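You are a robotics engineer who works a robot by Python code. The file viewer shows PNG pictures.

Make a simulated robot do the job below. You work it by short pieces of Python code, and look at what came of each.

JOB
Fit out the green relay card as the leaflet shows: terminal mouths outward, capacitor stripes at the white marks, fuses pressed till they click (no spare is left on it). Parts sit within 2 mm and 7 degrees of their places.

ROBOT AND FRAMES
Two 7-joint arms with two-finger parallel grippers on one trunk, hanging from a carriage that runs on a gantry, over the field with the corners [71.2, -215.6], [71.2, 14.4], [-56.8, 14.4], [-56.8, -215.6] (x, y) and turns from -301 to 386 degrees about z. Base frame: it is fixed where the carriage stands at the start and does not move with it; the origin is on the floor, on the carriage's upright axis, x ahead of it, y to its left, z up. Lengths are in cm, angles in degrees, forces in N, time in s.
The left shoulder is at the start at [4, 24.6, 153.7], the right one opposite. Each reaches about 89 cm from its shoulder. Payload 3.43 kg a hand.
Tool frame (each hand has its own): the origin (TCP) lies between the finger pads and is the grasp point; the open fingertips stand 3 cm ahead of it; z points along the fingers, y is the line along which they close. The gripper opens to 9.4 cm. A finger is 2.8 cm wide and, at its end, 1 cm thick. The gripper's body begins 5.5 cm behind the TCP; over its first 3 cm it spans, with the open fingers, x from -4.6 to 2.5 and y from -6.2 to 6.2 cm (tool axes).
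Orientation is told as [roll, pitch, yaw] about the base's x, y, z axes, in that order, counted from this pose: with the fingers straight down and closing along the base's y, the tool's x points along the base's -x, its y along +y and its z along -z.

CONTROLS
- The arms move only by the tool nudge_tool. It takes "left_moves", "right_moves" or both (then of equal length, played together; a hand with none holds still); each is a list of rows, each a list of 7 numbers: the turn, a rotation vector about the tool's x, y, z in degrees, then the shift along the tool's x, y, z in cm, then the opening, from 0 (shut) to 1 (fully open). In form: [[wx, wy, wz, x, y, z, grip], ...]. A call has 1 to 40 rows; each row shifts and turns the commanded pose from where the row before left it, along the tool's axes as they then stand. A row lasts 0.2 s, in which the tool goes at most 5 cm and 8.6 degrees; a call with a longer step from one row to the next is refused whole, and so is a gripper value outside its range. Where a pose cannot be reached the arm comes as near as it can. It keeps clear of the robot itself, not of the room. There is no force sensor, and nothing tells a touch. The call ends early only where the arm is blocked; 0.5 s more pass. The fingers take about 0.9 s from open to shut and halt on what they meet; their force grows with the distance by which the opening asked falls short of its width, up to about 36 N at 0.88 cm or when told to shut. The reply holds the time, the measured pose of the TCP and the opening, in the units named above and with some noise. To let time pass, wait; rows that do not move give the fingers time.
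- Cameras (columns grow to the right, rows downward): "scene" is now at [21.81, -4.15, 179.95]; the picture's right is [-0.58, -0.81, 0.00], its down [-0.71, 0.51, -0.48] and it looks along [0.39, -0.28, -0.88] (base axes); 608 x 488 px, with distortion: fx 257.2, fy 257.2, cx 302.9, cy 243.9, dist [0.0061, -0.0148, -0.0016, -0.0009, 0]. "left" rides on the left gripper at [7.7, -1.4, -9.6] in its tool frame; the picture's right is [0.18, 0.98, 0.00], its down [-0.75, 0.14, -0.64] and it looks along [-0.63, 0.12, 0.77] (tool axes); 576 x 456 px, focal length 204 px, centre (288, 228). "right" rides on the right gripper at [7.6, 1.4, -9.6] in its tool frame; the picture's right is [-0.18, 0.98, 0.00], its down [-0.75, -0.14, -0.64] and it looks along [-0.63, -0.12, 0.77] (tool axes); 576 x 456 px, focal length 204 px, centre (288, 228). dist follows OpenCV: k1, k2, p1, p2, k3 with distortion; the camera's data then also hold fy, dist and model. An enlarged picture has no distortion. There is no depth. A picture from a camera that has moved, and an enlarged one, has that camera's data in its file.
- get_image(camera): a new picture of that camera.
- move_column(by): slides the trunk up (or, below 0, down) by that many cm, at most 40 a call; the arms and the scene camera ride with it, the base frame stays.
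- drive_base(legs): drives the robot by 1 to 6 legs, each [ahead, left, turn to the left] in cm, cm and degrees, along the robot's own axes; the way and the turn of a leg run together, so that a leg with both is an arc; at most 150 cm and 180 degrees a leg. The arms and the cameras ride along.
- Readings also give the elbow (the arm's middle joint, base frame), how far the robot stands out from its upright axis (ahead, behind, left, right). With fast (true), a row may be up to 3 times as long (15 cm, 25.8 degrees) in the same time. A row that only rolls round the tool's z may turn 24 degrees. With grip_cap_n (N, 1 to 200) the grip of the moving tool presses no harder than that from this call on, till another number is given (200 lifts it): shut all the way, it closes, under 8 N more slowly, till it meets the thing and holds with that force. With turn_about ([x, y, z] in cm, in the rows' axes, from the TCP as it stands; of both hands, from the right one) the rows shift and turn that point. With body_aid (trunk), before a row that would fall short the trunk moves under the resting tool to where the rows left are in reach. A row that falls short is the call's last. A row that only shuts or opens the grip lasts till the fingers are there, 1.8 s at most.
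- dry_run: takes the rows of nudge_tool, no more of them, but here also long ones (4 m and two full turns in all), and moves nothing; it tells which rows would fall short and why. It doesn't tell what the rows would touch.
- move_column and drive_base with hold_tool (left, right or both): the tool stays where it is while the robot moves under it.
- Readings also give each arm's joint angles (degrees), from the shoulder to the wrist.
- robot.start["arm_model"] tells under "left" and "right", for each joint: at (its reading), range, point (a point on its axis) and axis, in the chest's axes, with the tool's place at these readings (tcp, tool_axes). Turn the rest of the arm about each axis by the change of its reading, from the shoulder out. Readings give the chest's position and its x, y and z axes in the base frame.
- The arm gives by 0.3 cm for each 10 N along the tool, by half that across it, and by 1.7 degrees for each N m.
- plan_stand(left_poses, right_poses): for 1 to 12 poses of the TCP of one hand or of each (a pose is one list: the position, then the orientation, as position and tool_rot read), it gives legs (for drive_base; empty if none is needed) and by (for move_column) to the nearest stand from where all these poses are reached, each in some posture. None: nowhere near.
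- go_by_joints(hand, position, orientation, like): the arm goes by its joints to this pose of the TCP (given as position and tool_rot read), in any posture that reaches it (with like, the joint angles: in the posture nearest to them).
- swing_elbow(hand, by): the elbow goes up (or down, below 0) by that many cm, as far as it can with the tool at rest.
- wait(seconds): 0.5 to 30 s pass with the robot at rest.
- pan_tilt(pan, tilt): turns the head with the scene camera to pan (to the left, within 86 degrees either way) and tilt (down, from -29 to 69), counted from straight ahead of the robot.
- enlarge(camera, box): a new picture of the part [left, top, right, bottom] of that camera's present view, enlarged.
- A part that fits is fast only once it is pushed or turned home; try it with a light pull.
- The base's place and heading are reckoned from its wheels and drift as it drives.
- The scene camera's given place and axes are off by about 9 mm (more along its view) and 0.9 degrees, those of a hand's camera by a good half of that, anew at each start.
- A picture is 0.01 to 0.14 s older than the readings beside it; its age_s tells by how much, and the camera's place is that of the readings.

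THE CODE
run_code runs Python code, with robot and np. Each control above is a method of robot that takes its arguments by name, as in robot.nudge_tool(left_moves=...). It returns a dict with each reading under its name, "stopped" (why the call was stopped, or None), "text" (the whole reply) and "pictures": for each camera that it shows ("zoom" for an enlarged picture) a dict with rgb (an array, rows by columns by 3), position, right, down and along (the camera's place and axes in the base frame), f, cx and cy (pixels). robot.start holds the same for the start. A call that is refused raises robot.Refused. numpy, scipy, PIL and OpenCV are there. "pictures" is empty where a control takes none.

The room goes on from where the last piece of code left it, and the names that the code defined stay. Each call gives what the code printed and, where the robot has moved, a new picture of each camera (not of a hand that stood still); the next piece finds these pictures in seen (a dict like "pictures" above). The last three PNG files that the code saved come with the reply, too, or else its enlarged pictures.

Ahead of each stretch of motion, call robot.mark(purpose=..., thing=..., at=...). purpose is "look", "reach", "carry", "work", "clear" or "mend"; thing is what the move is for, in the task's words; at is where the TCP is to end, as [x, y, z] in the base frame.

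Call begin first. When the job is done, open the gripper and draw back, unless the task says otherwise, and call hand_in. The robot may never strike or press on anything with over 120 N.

Request:
begin()

```text
The code runs in /workdir/runs/start0.
time: 0.0
left_position: [46.23, -4.83, 117.73]
left_tool_rot: [0.1, 0.1, -0.1]
left_width: 9.39
left_joint angles: [23.7, -11.0, -38.7, 89.1, 15.6, -115.2, 25.4]
left_elbow: [19.67, 16.2, 124.53]
right_position: [36.42, -44.49, 111.68]
right_tool_rot: [-0.2, 0.0, 0.0]
right_width: 9.39
right_joint angles: [20.0, 70.8, -33.7, 104.4, -82.4, -20.6, 111.8]
right_elbow: [10.81, -55.77, 142.67]
trunk travel left (down, up): [-69.0, 9.1]
robot x, y, heading: [-0.19, -0.11, 0.1]
stands out: [51.2, 9.4, 31.3, 63.7]
chest position: [0.01, -0.01, 153.77]
chest axes: [[1.0, 0.0, 0.0], [0.0, 1.0, 0.0], [0.0, 0.0, 1.0]]
head pan, tilt: [-35.5, 61.2]
at 0 s; pictures: scene, right, left
```

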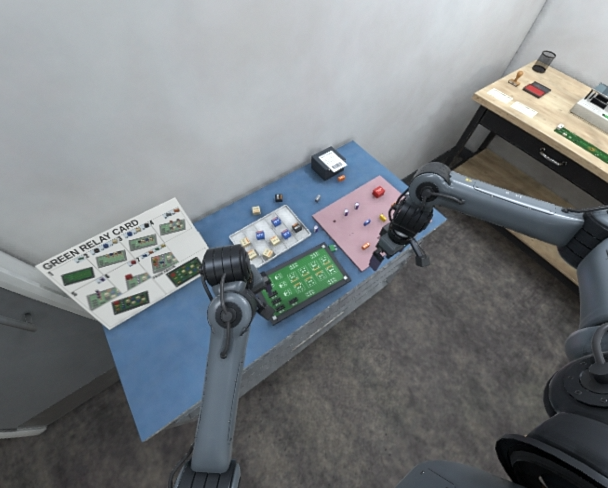

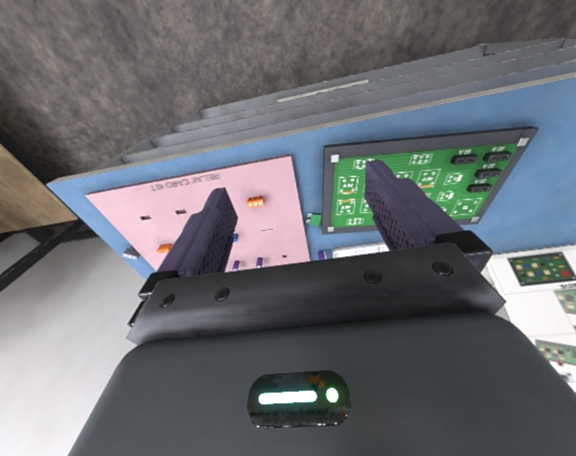

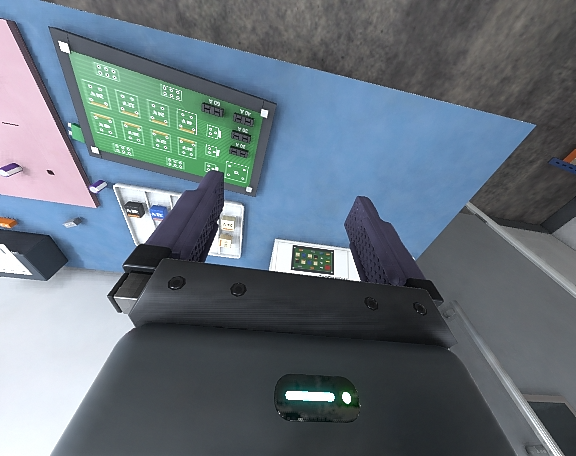

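```python
import numpy as np, cv2, json
from PIL import Image
print({k:(v if k not in('pictures','arm_model','text') else None) for k,v in robot.start.items()})
print(robot.start['arm_model'])
for k,p in robot.start['pictures'].items(): print(k,{a:(b if a!='rgb' else b.shape) for a,b in p.items()})
r=robot.enlarge(camera='scene',box=[30,185,220,337])
print(r['text']); print({a:(b if a!='rgb' else b.shape) for a,b in r['pictures']['zoom'].items()})
r=robot.enlarge(camera='scene',box=[215,185,365,335])
r=robot.enlarge(camera='scene',box=[290,130,440,280])
```

```text
{'stopped': None, 'text': None, 'time': 0.0, 'left_position': [46.23, -4.83, 117.73], 'left_tool_rot': [0.1, 0.1, -0.1], 'left_width': 9.39, 'left_joint angles': [23.7, -11.0, -38.7, 89.1, 15.6, -115.2, 25.4], 'left_elbow': [19.67, 16.2, 124.53], 'right_position': [36.42, -44.49, 111.68], 'right_tool_rot': [-0.2, 0.0, 0.0], 'right_width': 9.39, 'right_joint angles': [20.0, 70.8, -33.7, 104.4, -82.4, -20.6, 111.8], 'right_elbow': [10.81, -55.77, 142.67], 'trunk travel left (down, up)': [-69.0, 9.1], 'robot x, y, heading': [-0.19, -0.11, 0.1], 'stands out': [51.2, 9.4, 31.3, 63.7], 'chest position': [0.01, -0.01, 153.77], 'chest axes': [[1.0, 0.0, 0.0], [0.0, 1.0, 0.0], [0.0, 0.0, 1.0]], 'head pan, tilt': [-35.5, 61.2], 'pictures': None, 'arm_model': None}
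{'left': {'at': [23.7, -11.04, -38.69, 89.13, 15.62, -115.17, 25.35], 'range': [[-66.0, 170.0], [-23.0, 147.0], [-147.0, 147.0], [2.0, 144.0], [-84.0, 84.0], [-115.0, 115.0], [-172.0, 172.0]], 'point': [[4.0, 17.32, 0.0], [4.0, 24.62, 0.0], [8.01, 22.67, -9.13], [19.45, 16.21, -29.12], [39.69, -1.81, -20.36], [46.08, -4.83, -17.04], [46.08, -4.84, -22.54]], 'axis': [[0.0, -1.0, 0.0], [0.9157, 0.0, 0.402], [-0.3945, 0.1915, 0.8987], [-0.6325, -0.766, -0.1144], [-0.3843, 0.1821, 0.9051], [-0.4282, -0.9037, 0.0001], [0.0, 0.0001, 1.0]], 'slides': [False, False, False, False, False, False, False], 'tcp': [46.08, -4.84, -36.04], 'tool_axes': [[-1.0, 0.0, 0.0], [0.0, 1.0, -0.0001], [0.0, -0.0001, -1.0]]}, 'right': {'at': [20.01, 70.81, -33.68, 104.37, -82.42, -20.57, 111.8], 'range': [[-66.0, 170.0], [-23.0, 147.0], [-147.0, 147.0], [2.0, 144.0], [-84.0, 84.0], [-115.0, 115.0], [-172.0, 172.0]], 'point': [[4.0, -17.32, 0.0], [4.0, -24.62, 0.0], [5.14, -34.22, -3.14], [10.82, -56.05, -11.11], [37.46, -47.13, -15.73], [36.44, -44.59, -23.05], [36.44, -44.6, -28.55]], 'axis': [[0.0, -1.0, 0.0], [-0.9396, 0.0, -0.3421], [0.1124, -0.9445, -0.3088], [0.2522, -0.2735, 0.9282], [0.3474, -0.8697, -0.3506], [0.9285, 0.3713, -0.0008], [-0.0005, -0.001, -1.0]], 'slides': [False, False, False, False, False, False, False], 'tcp': [36.43, -44.61, -42.05], 'tool_axes': [[-1.0, 0.0001, 0.0005], [0.0001, 1.0, -0.001], [-0.0005, -0.001, -1.0]]}}
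scene {'position': array([ 21.81,  -4.15, 179.95]), 'right': array([-0.5813, -0.8137,  0.    ]), 'down': array([-0.7131,  0.5094, -0.4817]), 'along': array([ 0.392 , -0.28  , -0.8763]), 'f': 257.2, 'cx': 302.9, 'cy': 243.9, 'fy': 257.2, 'dist': array([ 0.0061, -0.0148, -0.0016, -0.0009,  0.    ]), 'model': 'radial', 'age_s': 0.124, 'rgb': (488, 608, 3)}
right {'position': array([ 28.88, -43.19, 121.44]), 'right': array([ 1.850e-01,  9.828e-01, -1.000e-04]), 'down': array([ 0.7537, -0.1417,  0.6418]), 'along': array([ 0.6307, -0.1187, -0.7669]), 'f': 204.5, 'cx': 288.0, 'cy': 228.0, 'age_s': 0.124, 'rgb': (456, 576, 3)}
left {'position': array([ 38.35,  -6.25, 127.33]), 'right': array([-1.841e-01,  9.829e-01,  3.000e-04]), 'down': array([0.7544, 0.1411, 0.641 ]), 'along': array([ 0.63  ,  0.1183, -0.7675]), 'f': 204.5, 'cx': 288.0, 'cy': 228.0, 'age_s': 0.097, 'rgb': (456, 576, 3)}
3.13 times; it has an f, cx and cy of its own
{'position': array([ 21.81,  -4.15, 179.95]), 'right': array([-0.5813, -0.8137,  0.    ]), 'down': array([-0.7131,  0.5094, -0.4817]), 'along': array([ 0.392 , -0.28  , -0.8763]), 'f': 804.4, 'cx': 866.5, 'cy': 186.7, 'age_s': 0.124, 'rgb': (486, 608, 3)}
at 0 s; pictures: 002_zoom.png, 003_zoom.png, 004_zoom.png
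```

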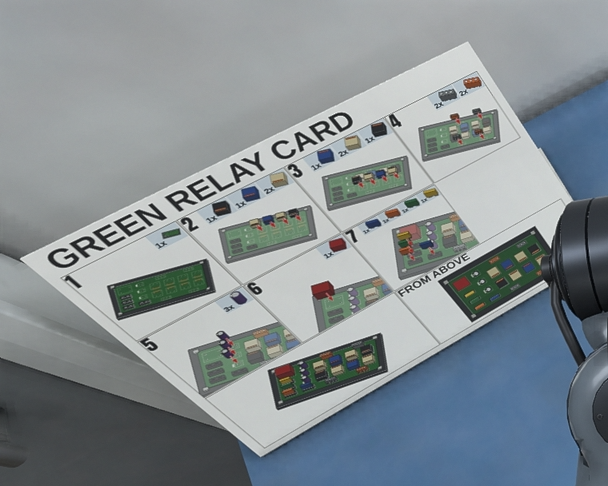

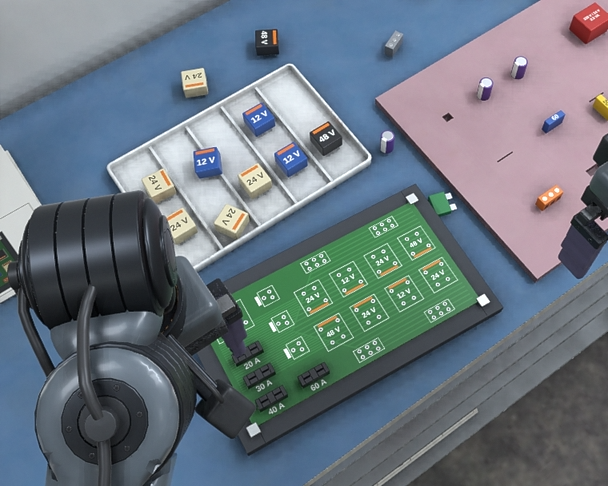

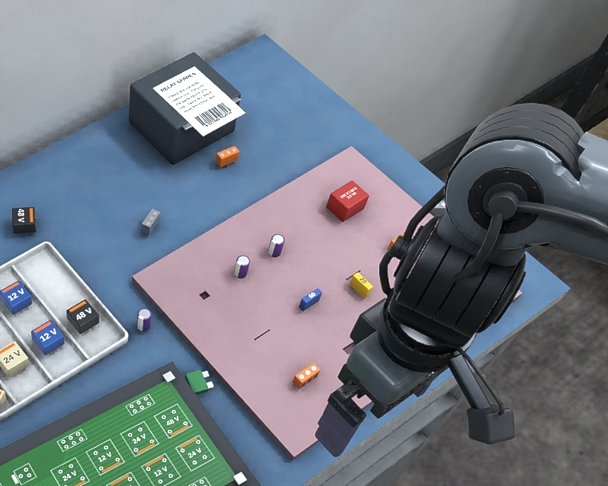

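```python
def zoom(cam,box,name=None,rot=0):
    r=robot.enlarge(camera=cam,box=box)
    p=r['pictures']['zoom']
    return p
p=zoom('scene',[70,205,150,269])
p=zoom('scene',[125,195,205,259])
p=zoom('scene',[130,235,210,299])
```

```text
at 0 s; pictures: 005_zoom.png, 006_zoom.png, 007_zoom.png
```

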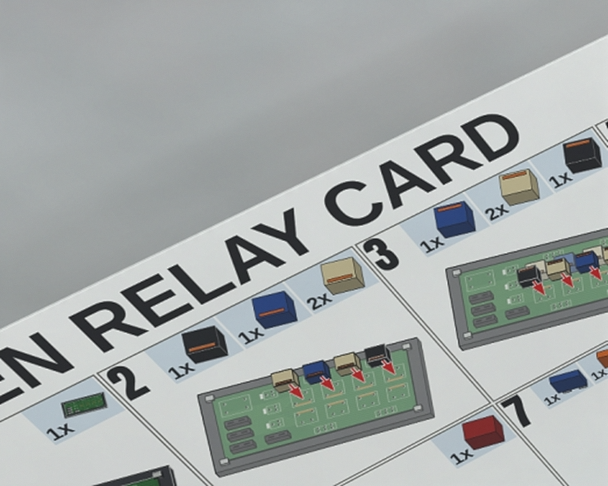

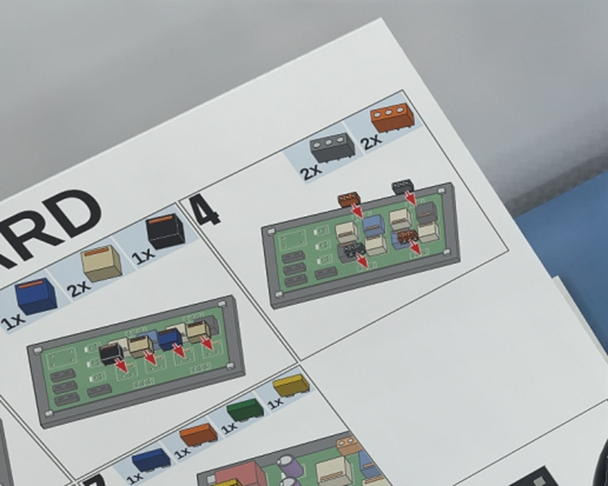

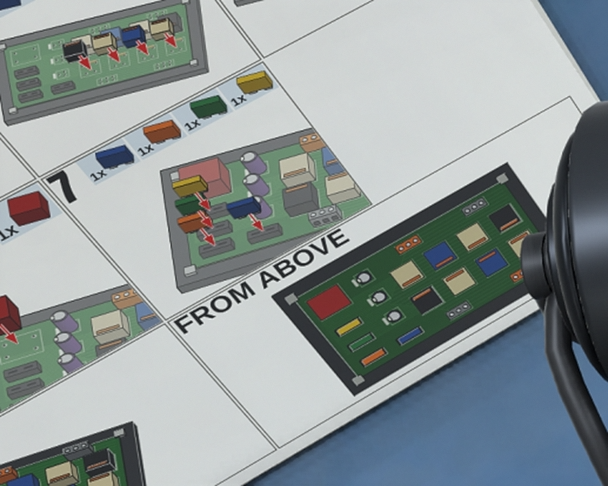

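```python
p=zoom('scene',[45,245,125,309])
p=zoom('scene',[85,255,165,319])
p=zoom('left',[260,230,370,290])
```

```text
at 0 s; pictures: 008_zoom.png, 009_zoom.png, 010_zoom.png
```

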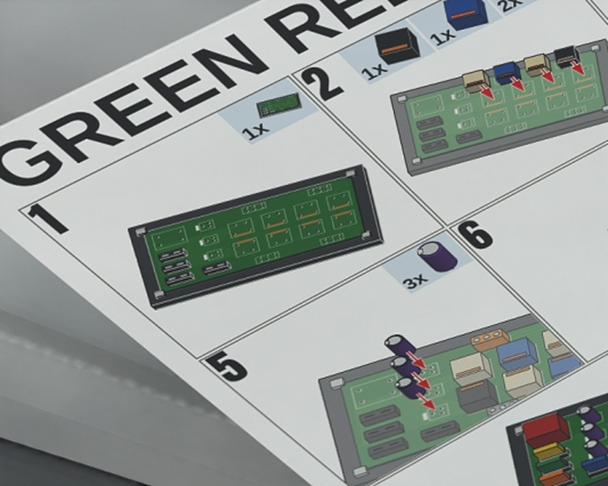

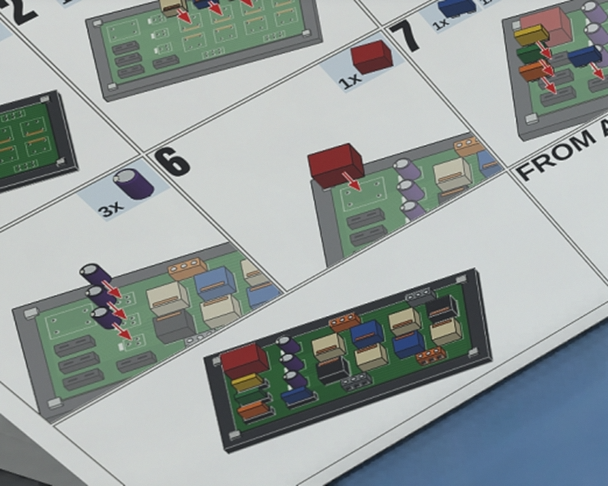

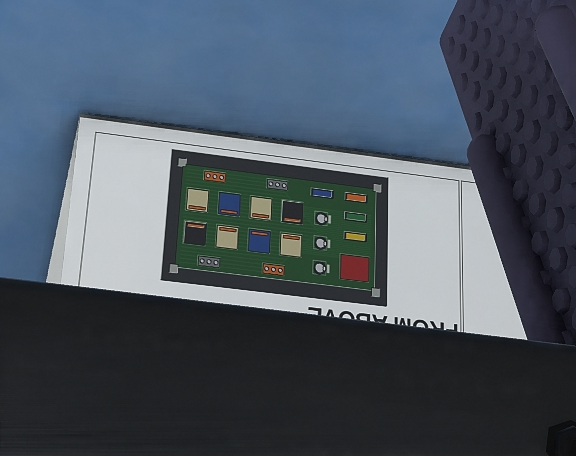

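```python
p=zoom('left',[40,20,290,218])
p=zoom('right',[310,100,550,260])
p=zoom('right',[90,140,330,280])
```

```text
at 0 s; pictures: 011_zoom.png, 012_zoom.png, 013_zoom.png
```

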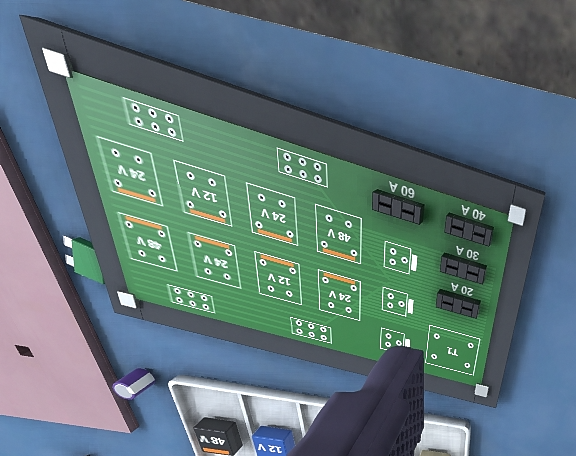

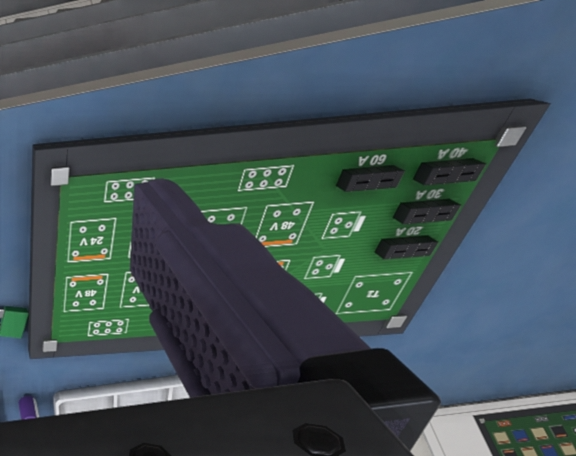

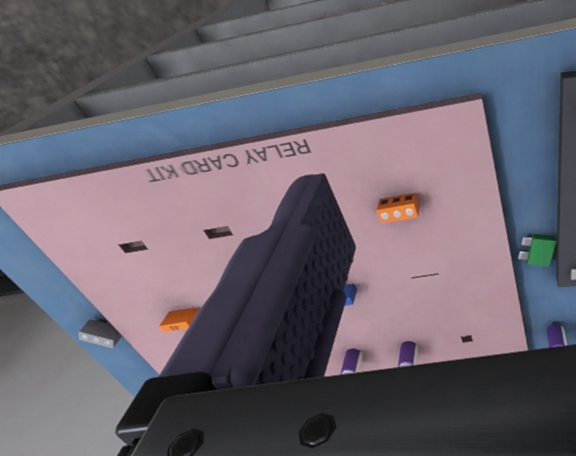

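```python
p=zoom('scene',[225,188,325,268])
p=zoom('scene',[305,165,405,245])
p=zoom('scene',[255,240,355,320])
```

```text
at 0 s; pictures: 014_zoom.png, 015_zoom.png, 016_zoom.png
```

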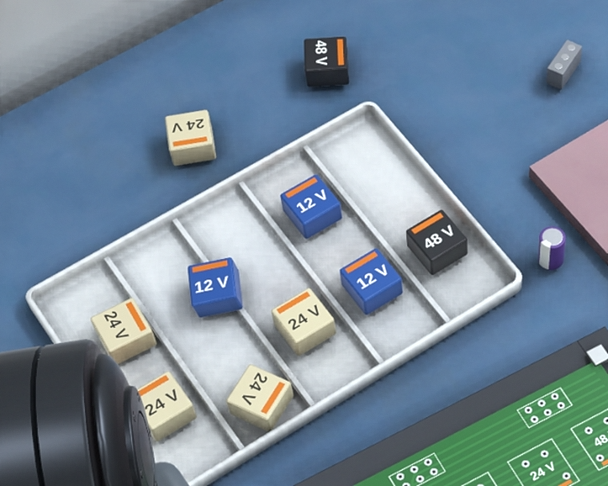

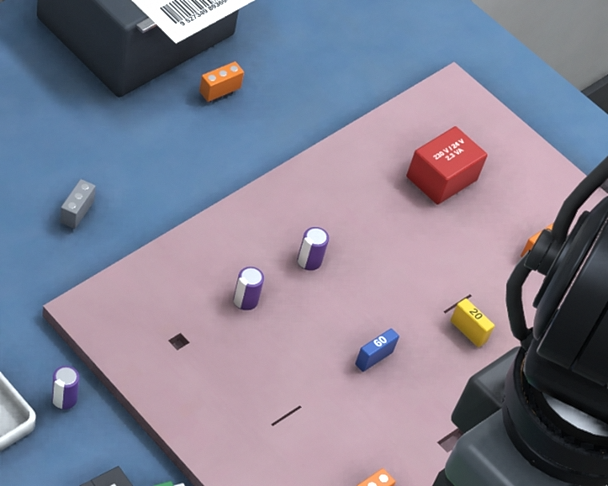

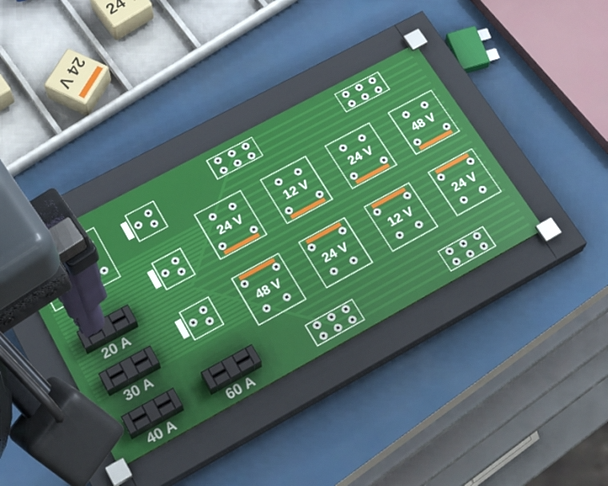

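```python
from scipy.spatial.transform import Rotation as Rot
from scipy.optimize import least_squares
np.set_printoptions(precision=3,suppress=True,linewidth=160)
R0=np.diag([-1.,1,-1])
def Rm(rpy): return Rot.from_euler('xyz',rpy,degrees=True).as_matrix()@R0
def rpy_of(R): return Rot.from_matrix(R@R0.T).as_euler('xyz',degrees=True)
def camR(p):
    M=np.stack([p['right'],p['down'],p['along']],1)
    u,s,vt=np.linalg.svd(M); return u@vt
def ray(p,uv):
    uv=np.atleast_2d(np.array(uv,float))
    if 'dist' in p:
        K=np.array([[p['f'],0,p['cx']],[0,p.get('fy',p['f']),p['cy']],[0,0,1]])
        n=cv2.undistortPoints(uv[:,None,:],K,np.array(p['dist']))[:,0,:]
    else:
        n=(uv-[p['cx'],p['cy']])/p['f']
    d=np.c_[n,np.ones(len(n))]@camR(p).T
    return d/np.linalg.norm(d,axis=1)[:,None]
def onz(p,uv,z):
    d=ray(p,uv); o=np.array(p['position'])
    return o+d*((z-o[2])/d[:,2])[:,None]
def proj(p,X):
    X=np.atleast_2d(np.array(X,float)); c=(X-p['position'])@camR(p)
    return c[:,:2]/c[:,2:]*p['f']+[p['cx'],p['cy']]
def tri(obs):
    A=np.zeros((3,3));b=np.zeros(3)
    for p,uv in obs:
        d=ray(p,uv)[0];M=np.eye(3)-np.outer(d,d);A+=M;b+=M@p['position']
    X=np.linalg.solve(A,b)
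    return X,[round(float(np.linalg.norm(np.cross(X-p['position'],ray(p,uv)[0]))),2) for p,uv in obs]
zl=zoom('left',[40,20,290,218]); zr=zoom('right',[310,100,550,260]); zs=zoom('scene',[255,240,355,320])
for n,(a,b,c) in dict(NR=((56,61),(60,176),(548,229)),FR=((126,299),(50,346),(416,38)),NL=((517,214),(512,135),(118,472))).items():
    print(n,tri([(zl,a),(zr,b),(zs,c)]),tri([(zl,a),(zr,b)]))
print('FL',tri([(zl,(482,391)),(zr,(396,322))]))
import os; print(os.getcwd(),os.listdir('.'))
```

```text
NR (array([ 42.529, -37.997,  88.193]), [0.56, 0.37, 0.92]) (array([ 43.033, -37.954,  88.124]), [0.07, 0.07])
FR (array([ 57.589, -39.418,  88.639]), [0.47, 0.2, 0.61]) (array([ 58.127, -39.466,  88.384]), [0.05, 0.05])
NL (array([45.606, -8.507, 87.771]), [0.76, 0.22, 0.97]) (array([45.982, -8.768, 88.062]), [0.27, 0.27])
FL (array([ 61.182, -10.338,  88.266]), [0.21, 0.21])
/workdir/runs/start0 ['now.json', '.link', '.new', '.mark', '.shown', 'printed.txt', 'pics']
at 0 s; pictures: 017_zoom.png, 018_zoom.png, 019_zoom.png
```

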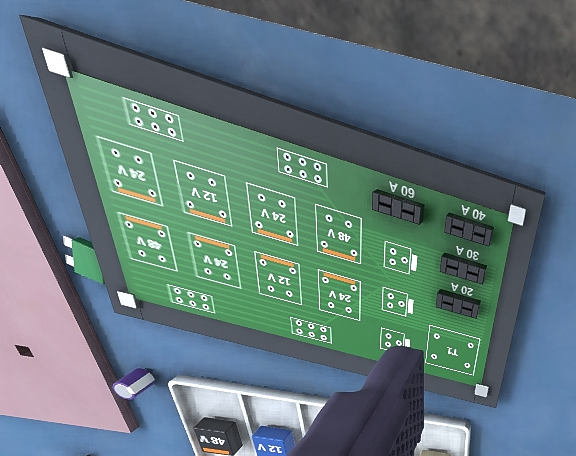

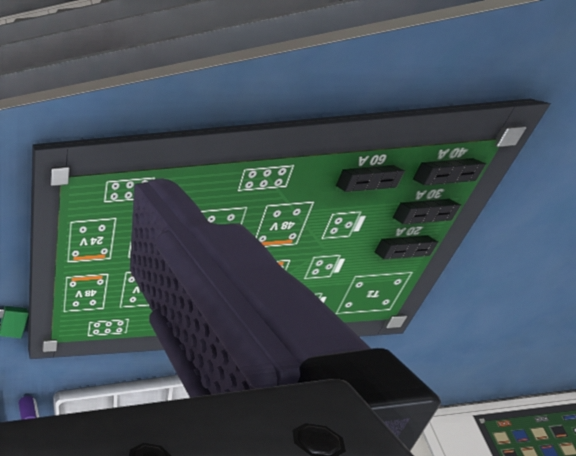

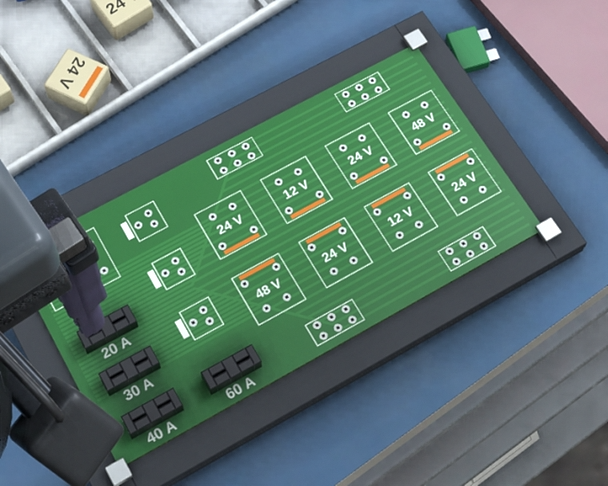

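```python
import time
SZ={'scene':(608,488),'left':(576,456),'right':(576,456)}
def mosaic(cam,box,k=6):
    # returns one pinhole picture at k times, from enlarged tiles
    W,H=SZ[cam]; tw,th=W//k,H//k
    tiles=[]
    xs=np.arange(box[0],box[2],tw-6); ys=np.arange(box[1],box[3],th-6)
    for y in ys:
        for x in xs:
            x0=int(min(max(x,0),W-tw));y0=int(min(max(y,0),H-th))
            tiles.append(robot.enlarge(camera=cam,box=[x0,y0,x0+tw,y0+th])['pictures']['zoom'])
    f=tiles[0]['f']
    lo=np.array([[ -t['cx']*f/t['f'],-t['cy']*f/t['f']] for t in tiles]); hi=np.array([[(t['rgb'].shape[1]-t['cx'])*f/t['f'],(t['rgb'].shape[0]-t['cy'])*f/t['f']] for t in tiles])
    o=np.floor(lo.min(0)); s=np.ceil(hi.max(0)-o).astype(int)
    acc=np.zeros((s[1],s[0],3),np.float32);w=np.zeros((s[1],s[0]),np.float32)
    for t in tiles:
        a=f/t['f'];M=np.array([[a,0,-t['cx']*a-o[0]],[0,a,-t['cy']*a-o[1]]])
        h_,w_=t['rgb'].shape[:2]
        m=np.minimum(np.minimum(np.arange(h_),np.arange(h_)[::-1])[:,None],np.minimum(np.arange(w_),np.arange(w_)[::-1])[None,:]).astype(np.float32).clip(0,15)+1e-3
        mm=cv2.warpAffine(m,M,tuple(s)); acc+=cv2.warpAffine(t['rgb'].astype(np.float32),M,tuple(s),flags=cv2.INTER_CUBIC,borderMode=cv2.BORDER_REPLICATE)*mm[...,None]; w+=mm
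    p={k_:np.mean([t[k_] for t in tiles],0) for k_ in('position','right','down','along')}
    p.update(f=f,cx=-o[0],cy=-o[1],rgb=(acc/np.maximum(w,1e-6)[...,None]).clip(0,255).astype(np.uint8),cam=cam,n=len(tiles))
    return p
def ortho(p,c,w,h,z,s=30,yaw=0):
    # top-down; picture up = +x(yawed), right = -y
    u,v=np.meshgrid((np.arange(int(w*s))-int(w*s)/2+.5)/s,(np.arange(int(h*s))-int(h*s)/2+.5)/s)
    ca,sa=np.cos(np.radians(yaw)),np.sin(np.radians(yaw))
    X=np.stack([c[0]-v*ca+u*sa,c[1]-v*sa-u*ca,np.full_like(u,z)],-1)
    uv=proj(p,X.reshape(-1,3)).reshape(*u.shape,2).astype(np.float32)
    return cv2.remap(p['rgb'],uv[...,0],uv[...,1],cv2.INTER_CUBIC)
def save(n,im): Image.fromarray(np.ascontiguousarray(im)).save(n)
t=time.time()
S0=mosaic('scene',[205,135,440,320]); print(time.time()-t,S0['n'],S0['rgb'].shape,S0['f'])
L0=mosaic('left',[0,20,290,270]); print(time.time()-t,L0['n'],L0['rgb'].shape,L0['f'])
R0m=mosaic('right',[80,120,540,280]); print(time.time()-t,R0m['n'],R0m['rgb'].shape)
save('s.png',S0['rgb'])
save('o1.png',ortho(S0,[59,-42],84,44,88,s=18))
save('o2.png',ortho(L0,[52,-24],36,22,88,s=40,yaw=-5.8))
```

```text
11.360037326812744 9 (1399, 1764, 3) 1547.8
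29.16847586631775 16 (1716, 2196, 3) 1227.2
48.765456438064575 18 (1296, 2976, 3)
at 0 s; pictures: s.png, o1.png, o2.png
```

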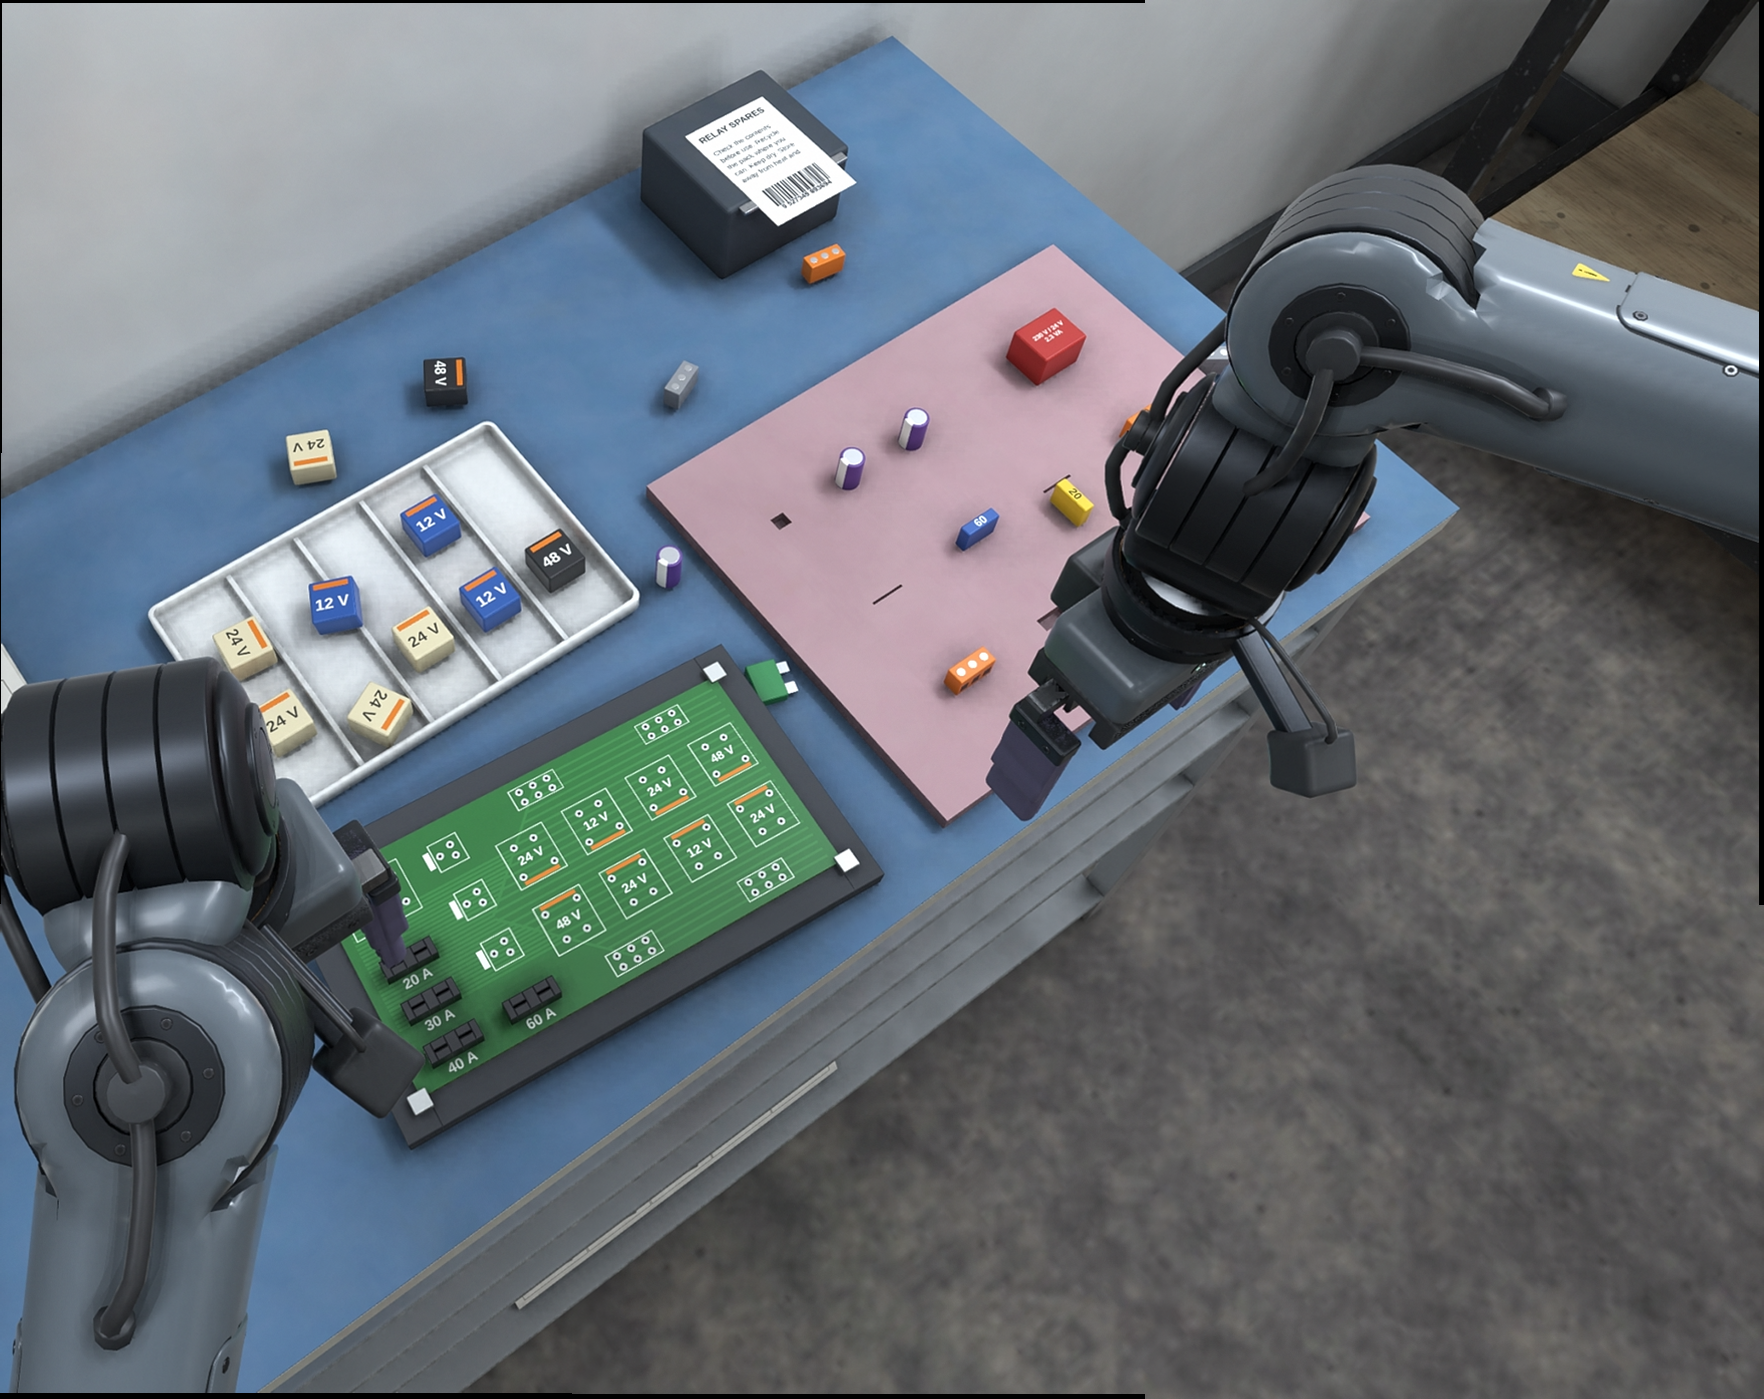

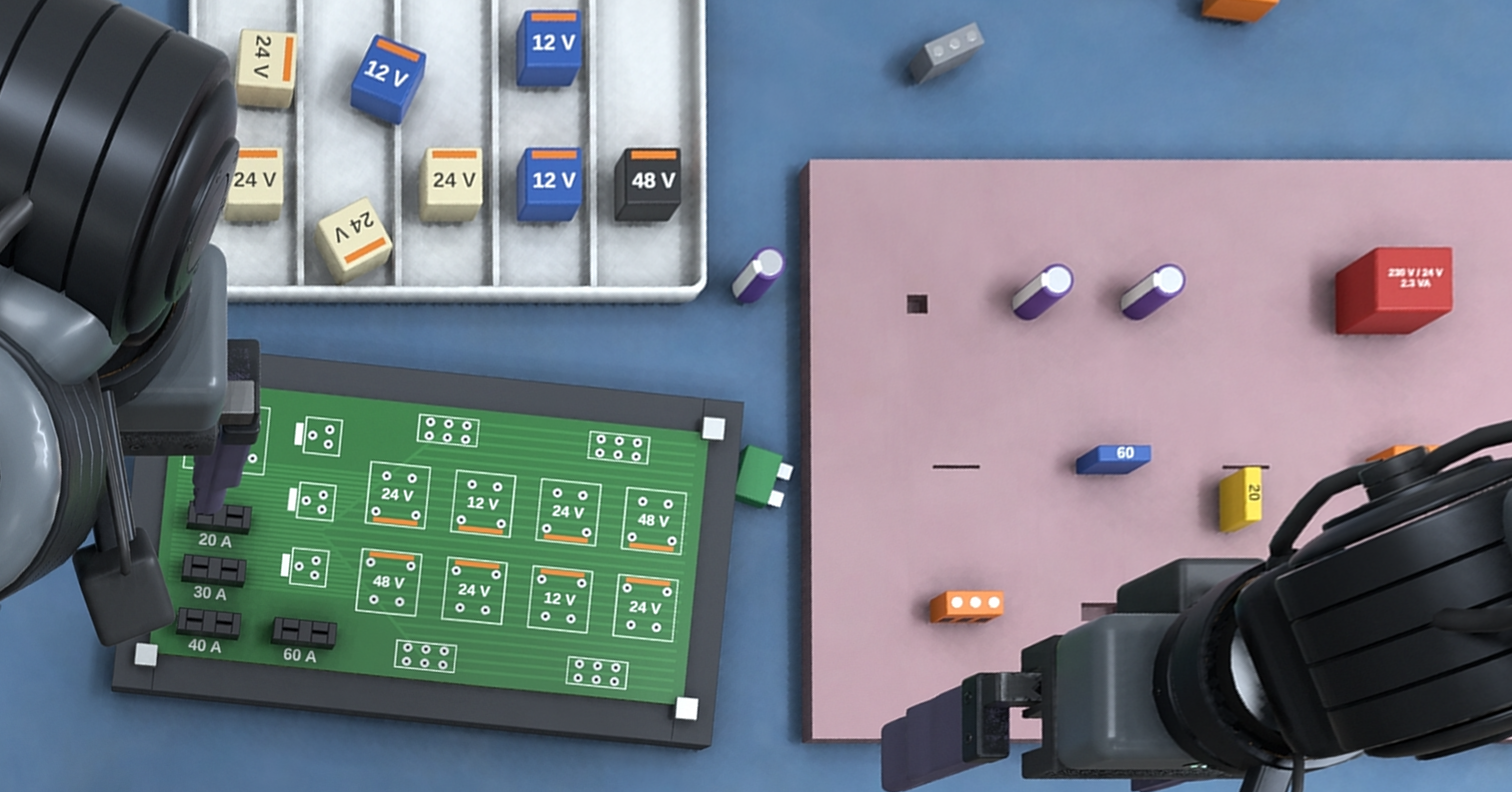

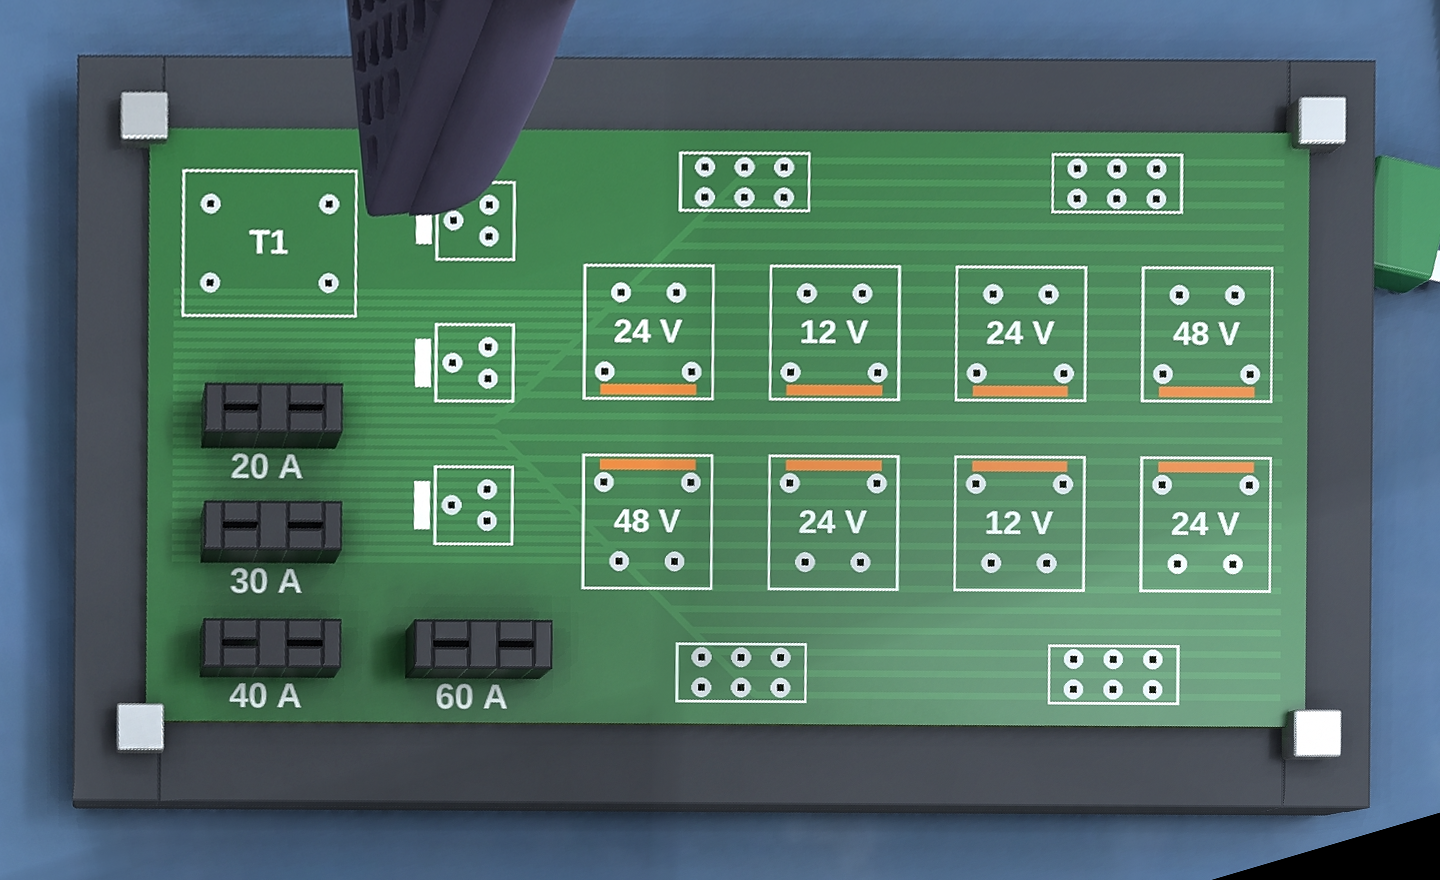

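```python
save('l.png',L0['rgb']); save('r.png',R0m['rgb'][:,:1600])
```

```text
at 0 s; pictures: r.png
```

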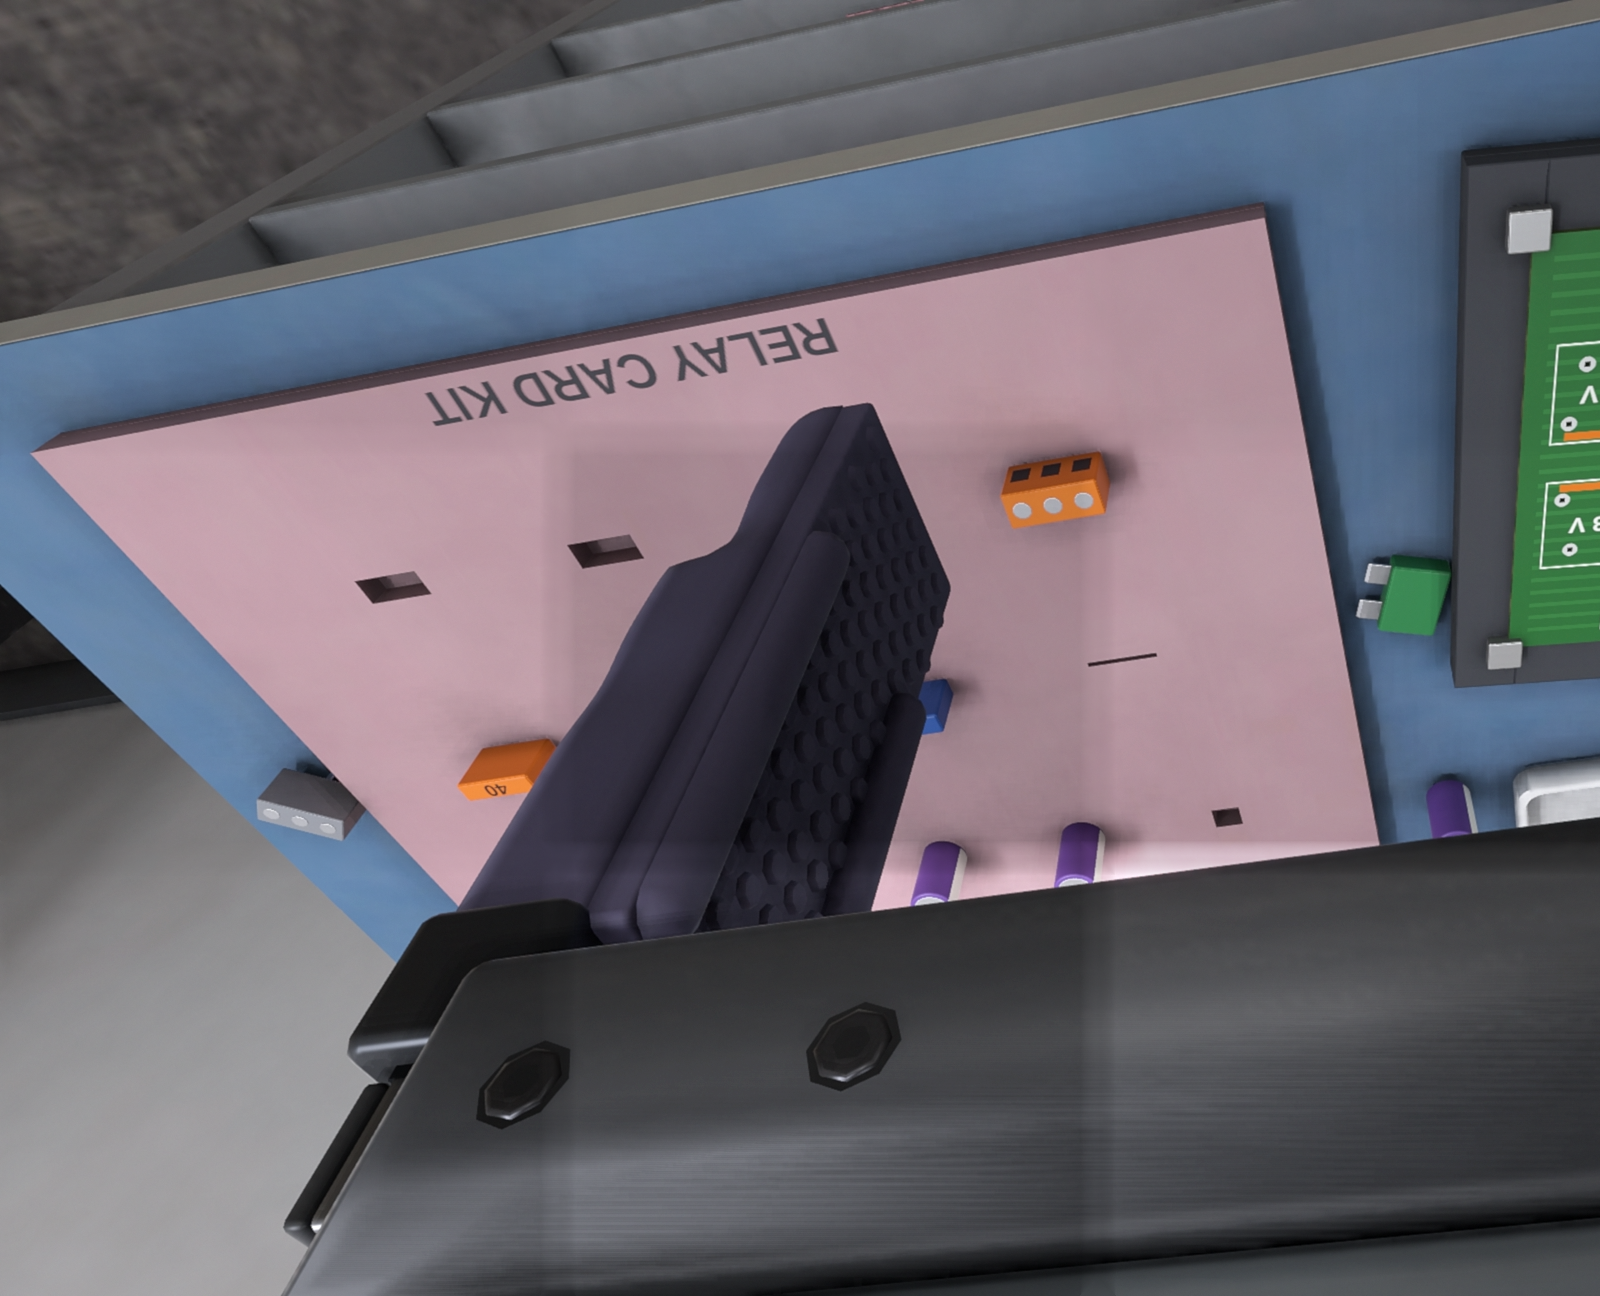

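View /workdir/runs/start0/l.png

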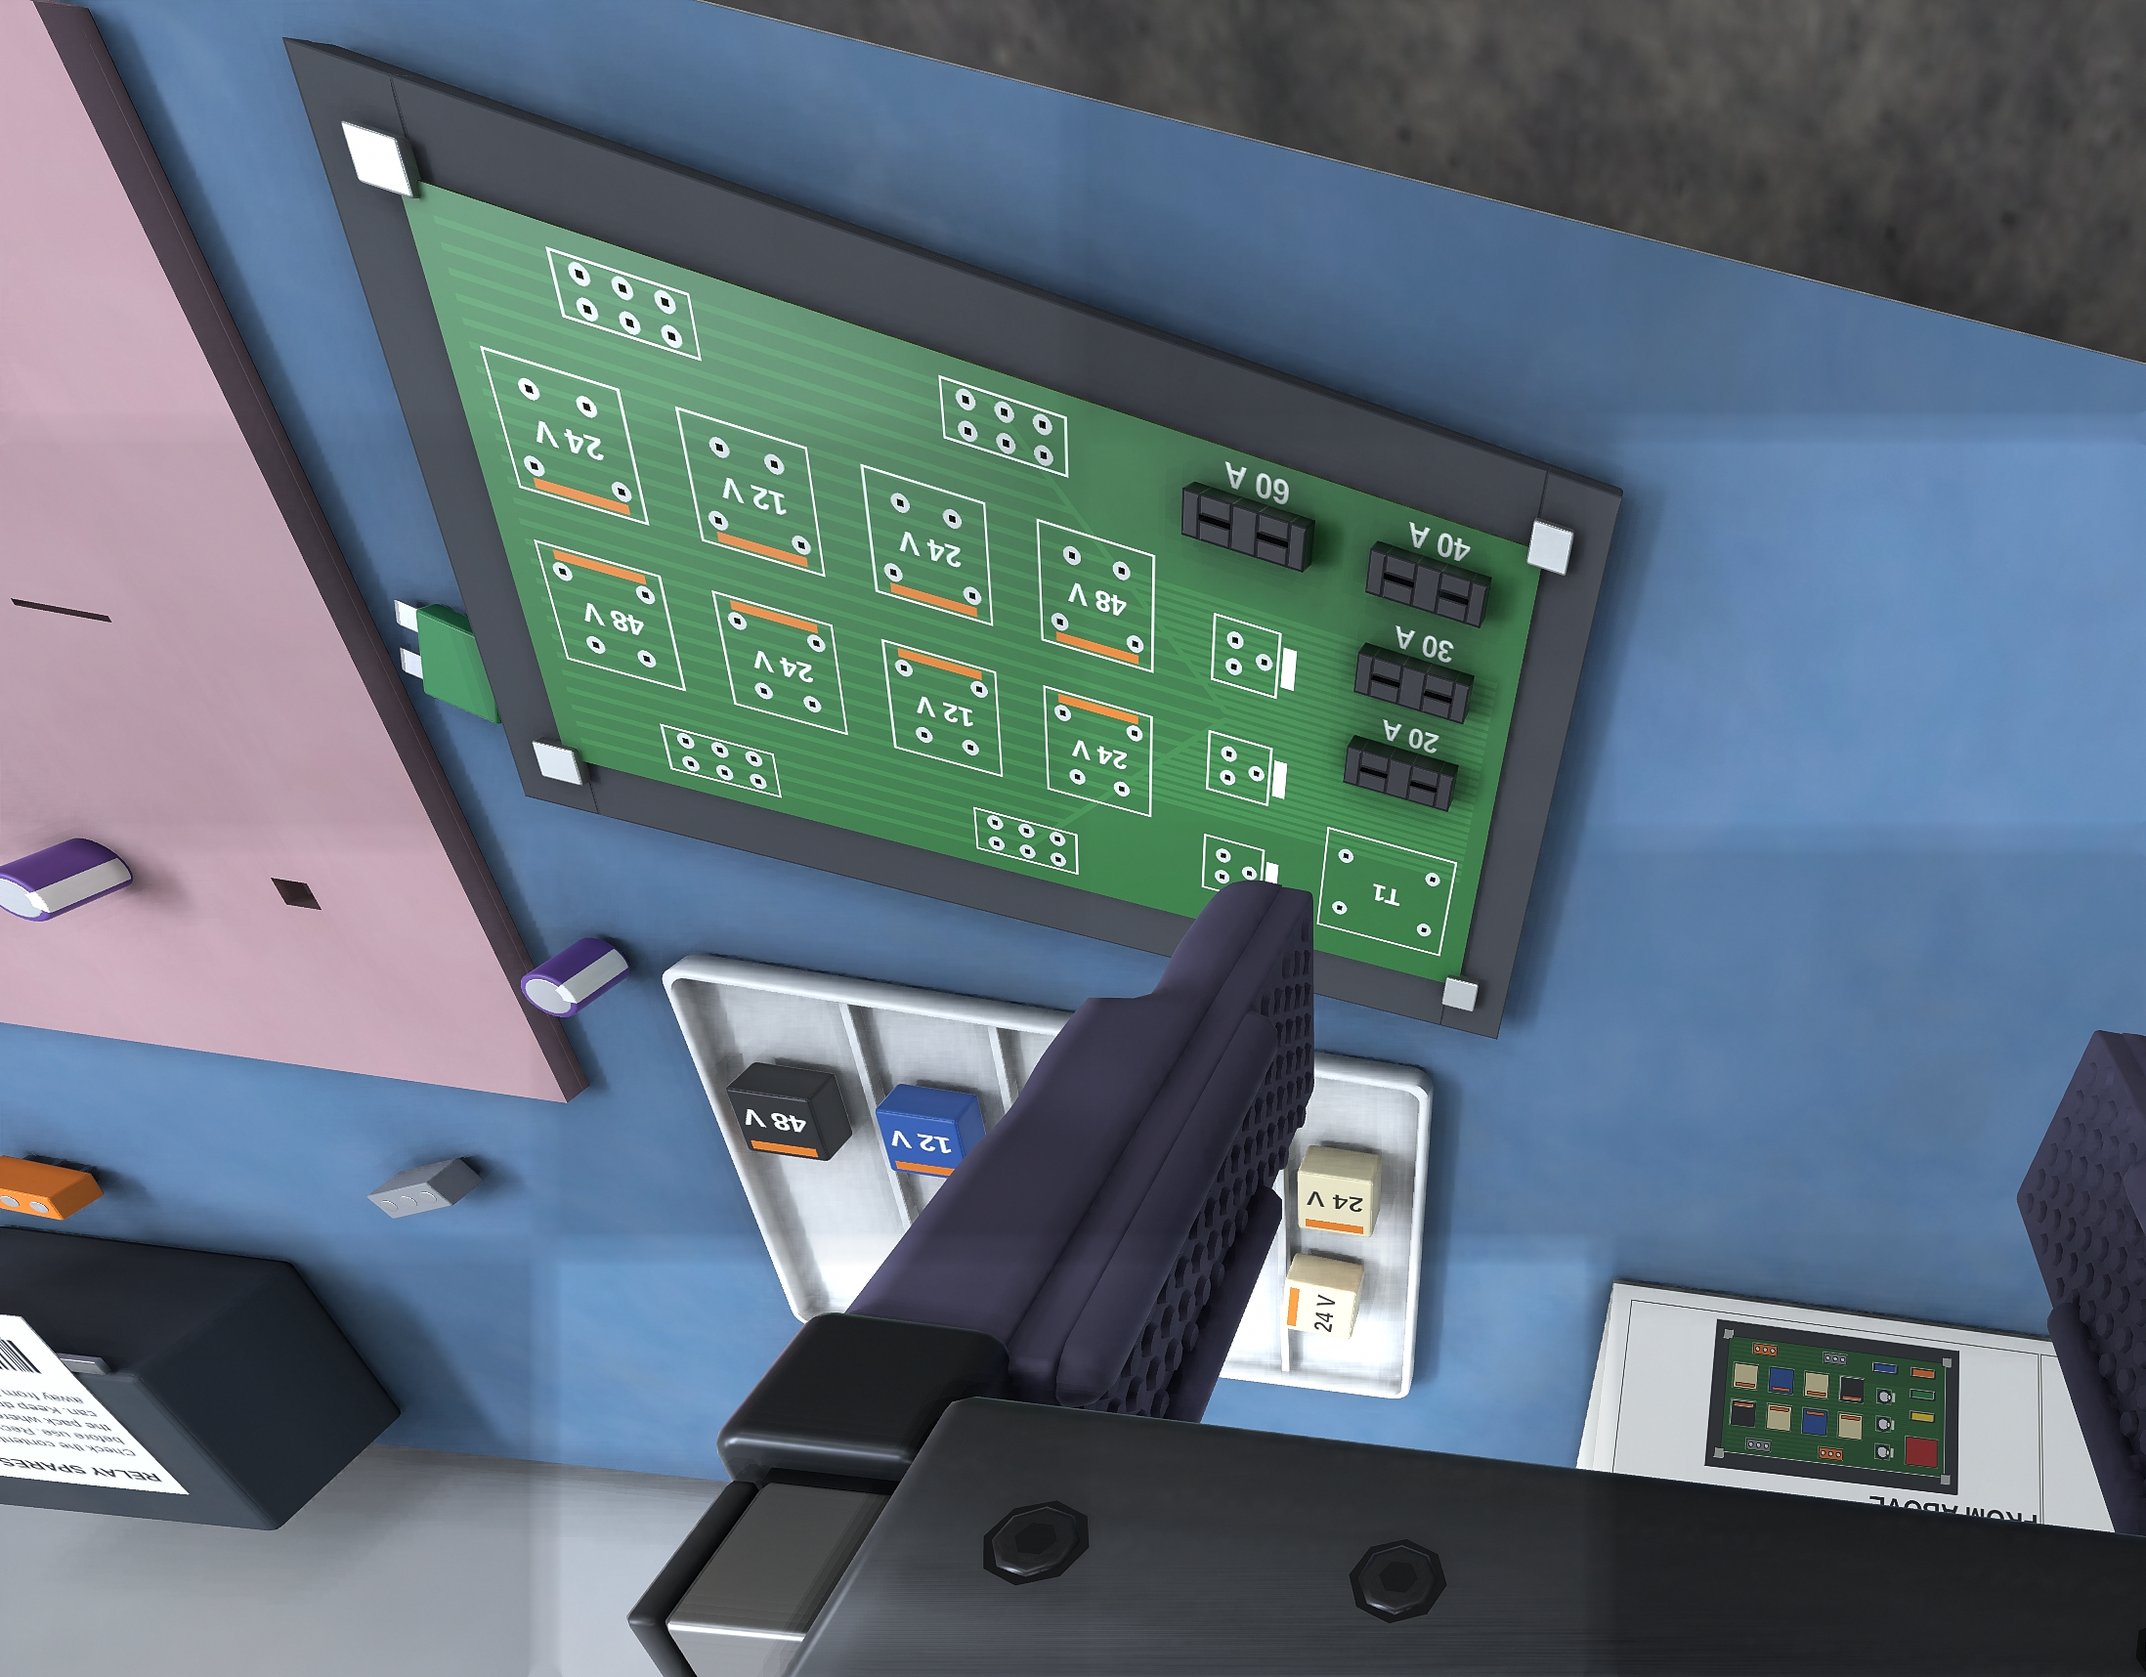

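```python
for i in range(5):
    r=robot.get_image(camera='right'); p=r['pictures']['right']
    print([k for k in r if k not in('pictures',)] if i==0 else '',r['text'][:200],p['position'],p['along'],p['right'])
for i in range(3):
    p=zoom('right',[200,150,296,226]); print(p['position'],p['along'],p['f'],p['cx'],p['cy'])
print(open('now.json').read()[:600])
print([m for m in dir(robot) if not m.startswith('_')])
```

```text
['stopped', 'text', 'taken'] taken [ 28.88 -43.19 121.44] [ 0.631 -0.119 -0.767] [ 0.185  0.983 -0.   ]
 taken [ 28.88 -43.19 121.44] [ 0.631 -0.119 -0.767] [ 0.185  0.983 -0.   ]
 taken [ 28.88 -43.19 121.44] [ 0.631 -0.119 -0.767] [ 0.185  0.983 -0.   ]
 taken [ 28.88 -43.19 121.44] [ 0.631 -0.119 -0.767] [ 0.185  0.983 -0.   ]
 taken [ 28.88 -43.19 121.44] [ 0.631 -0.119 -0.767] [ 0.185  0.983 -0.   ]
[ 28.88 -43.19 121.44] [ 0.631 -0.119 -0.767] 1227.2 528.0 468.0
[ 28.88 -43.19 121.44] [ 0.631 -0.119 -0.767] 1227.2 528.0 468.0
[ 28.88 -43.19 121.44] [ 0.631 -0.119 -0.767] 1227.2 528.0 468.0
{"scene": "pics/001_scene", "right": "pics/001_right", "left": "pics/001_left"}
['Refused', 'start']
at 0 s; pictures: 068_zoom.png, 069_zoom.png, 070_zoom.png
```

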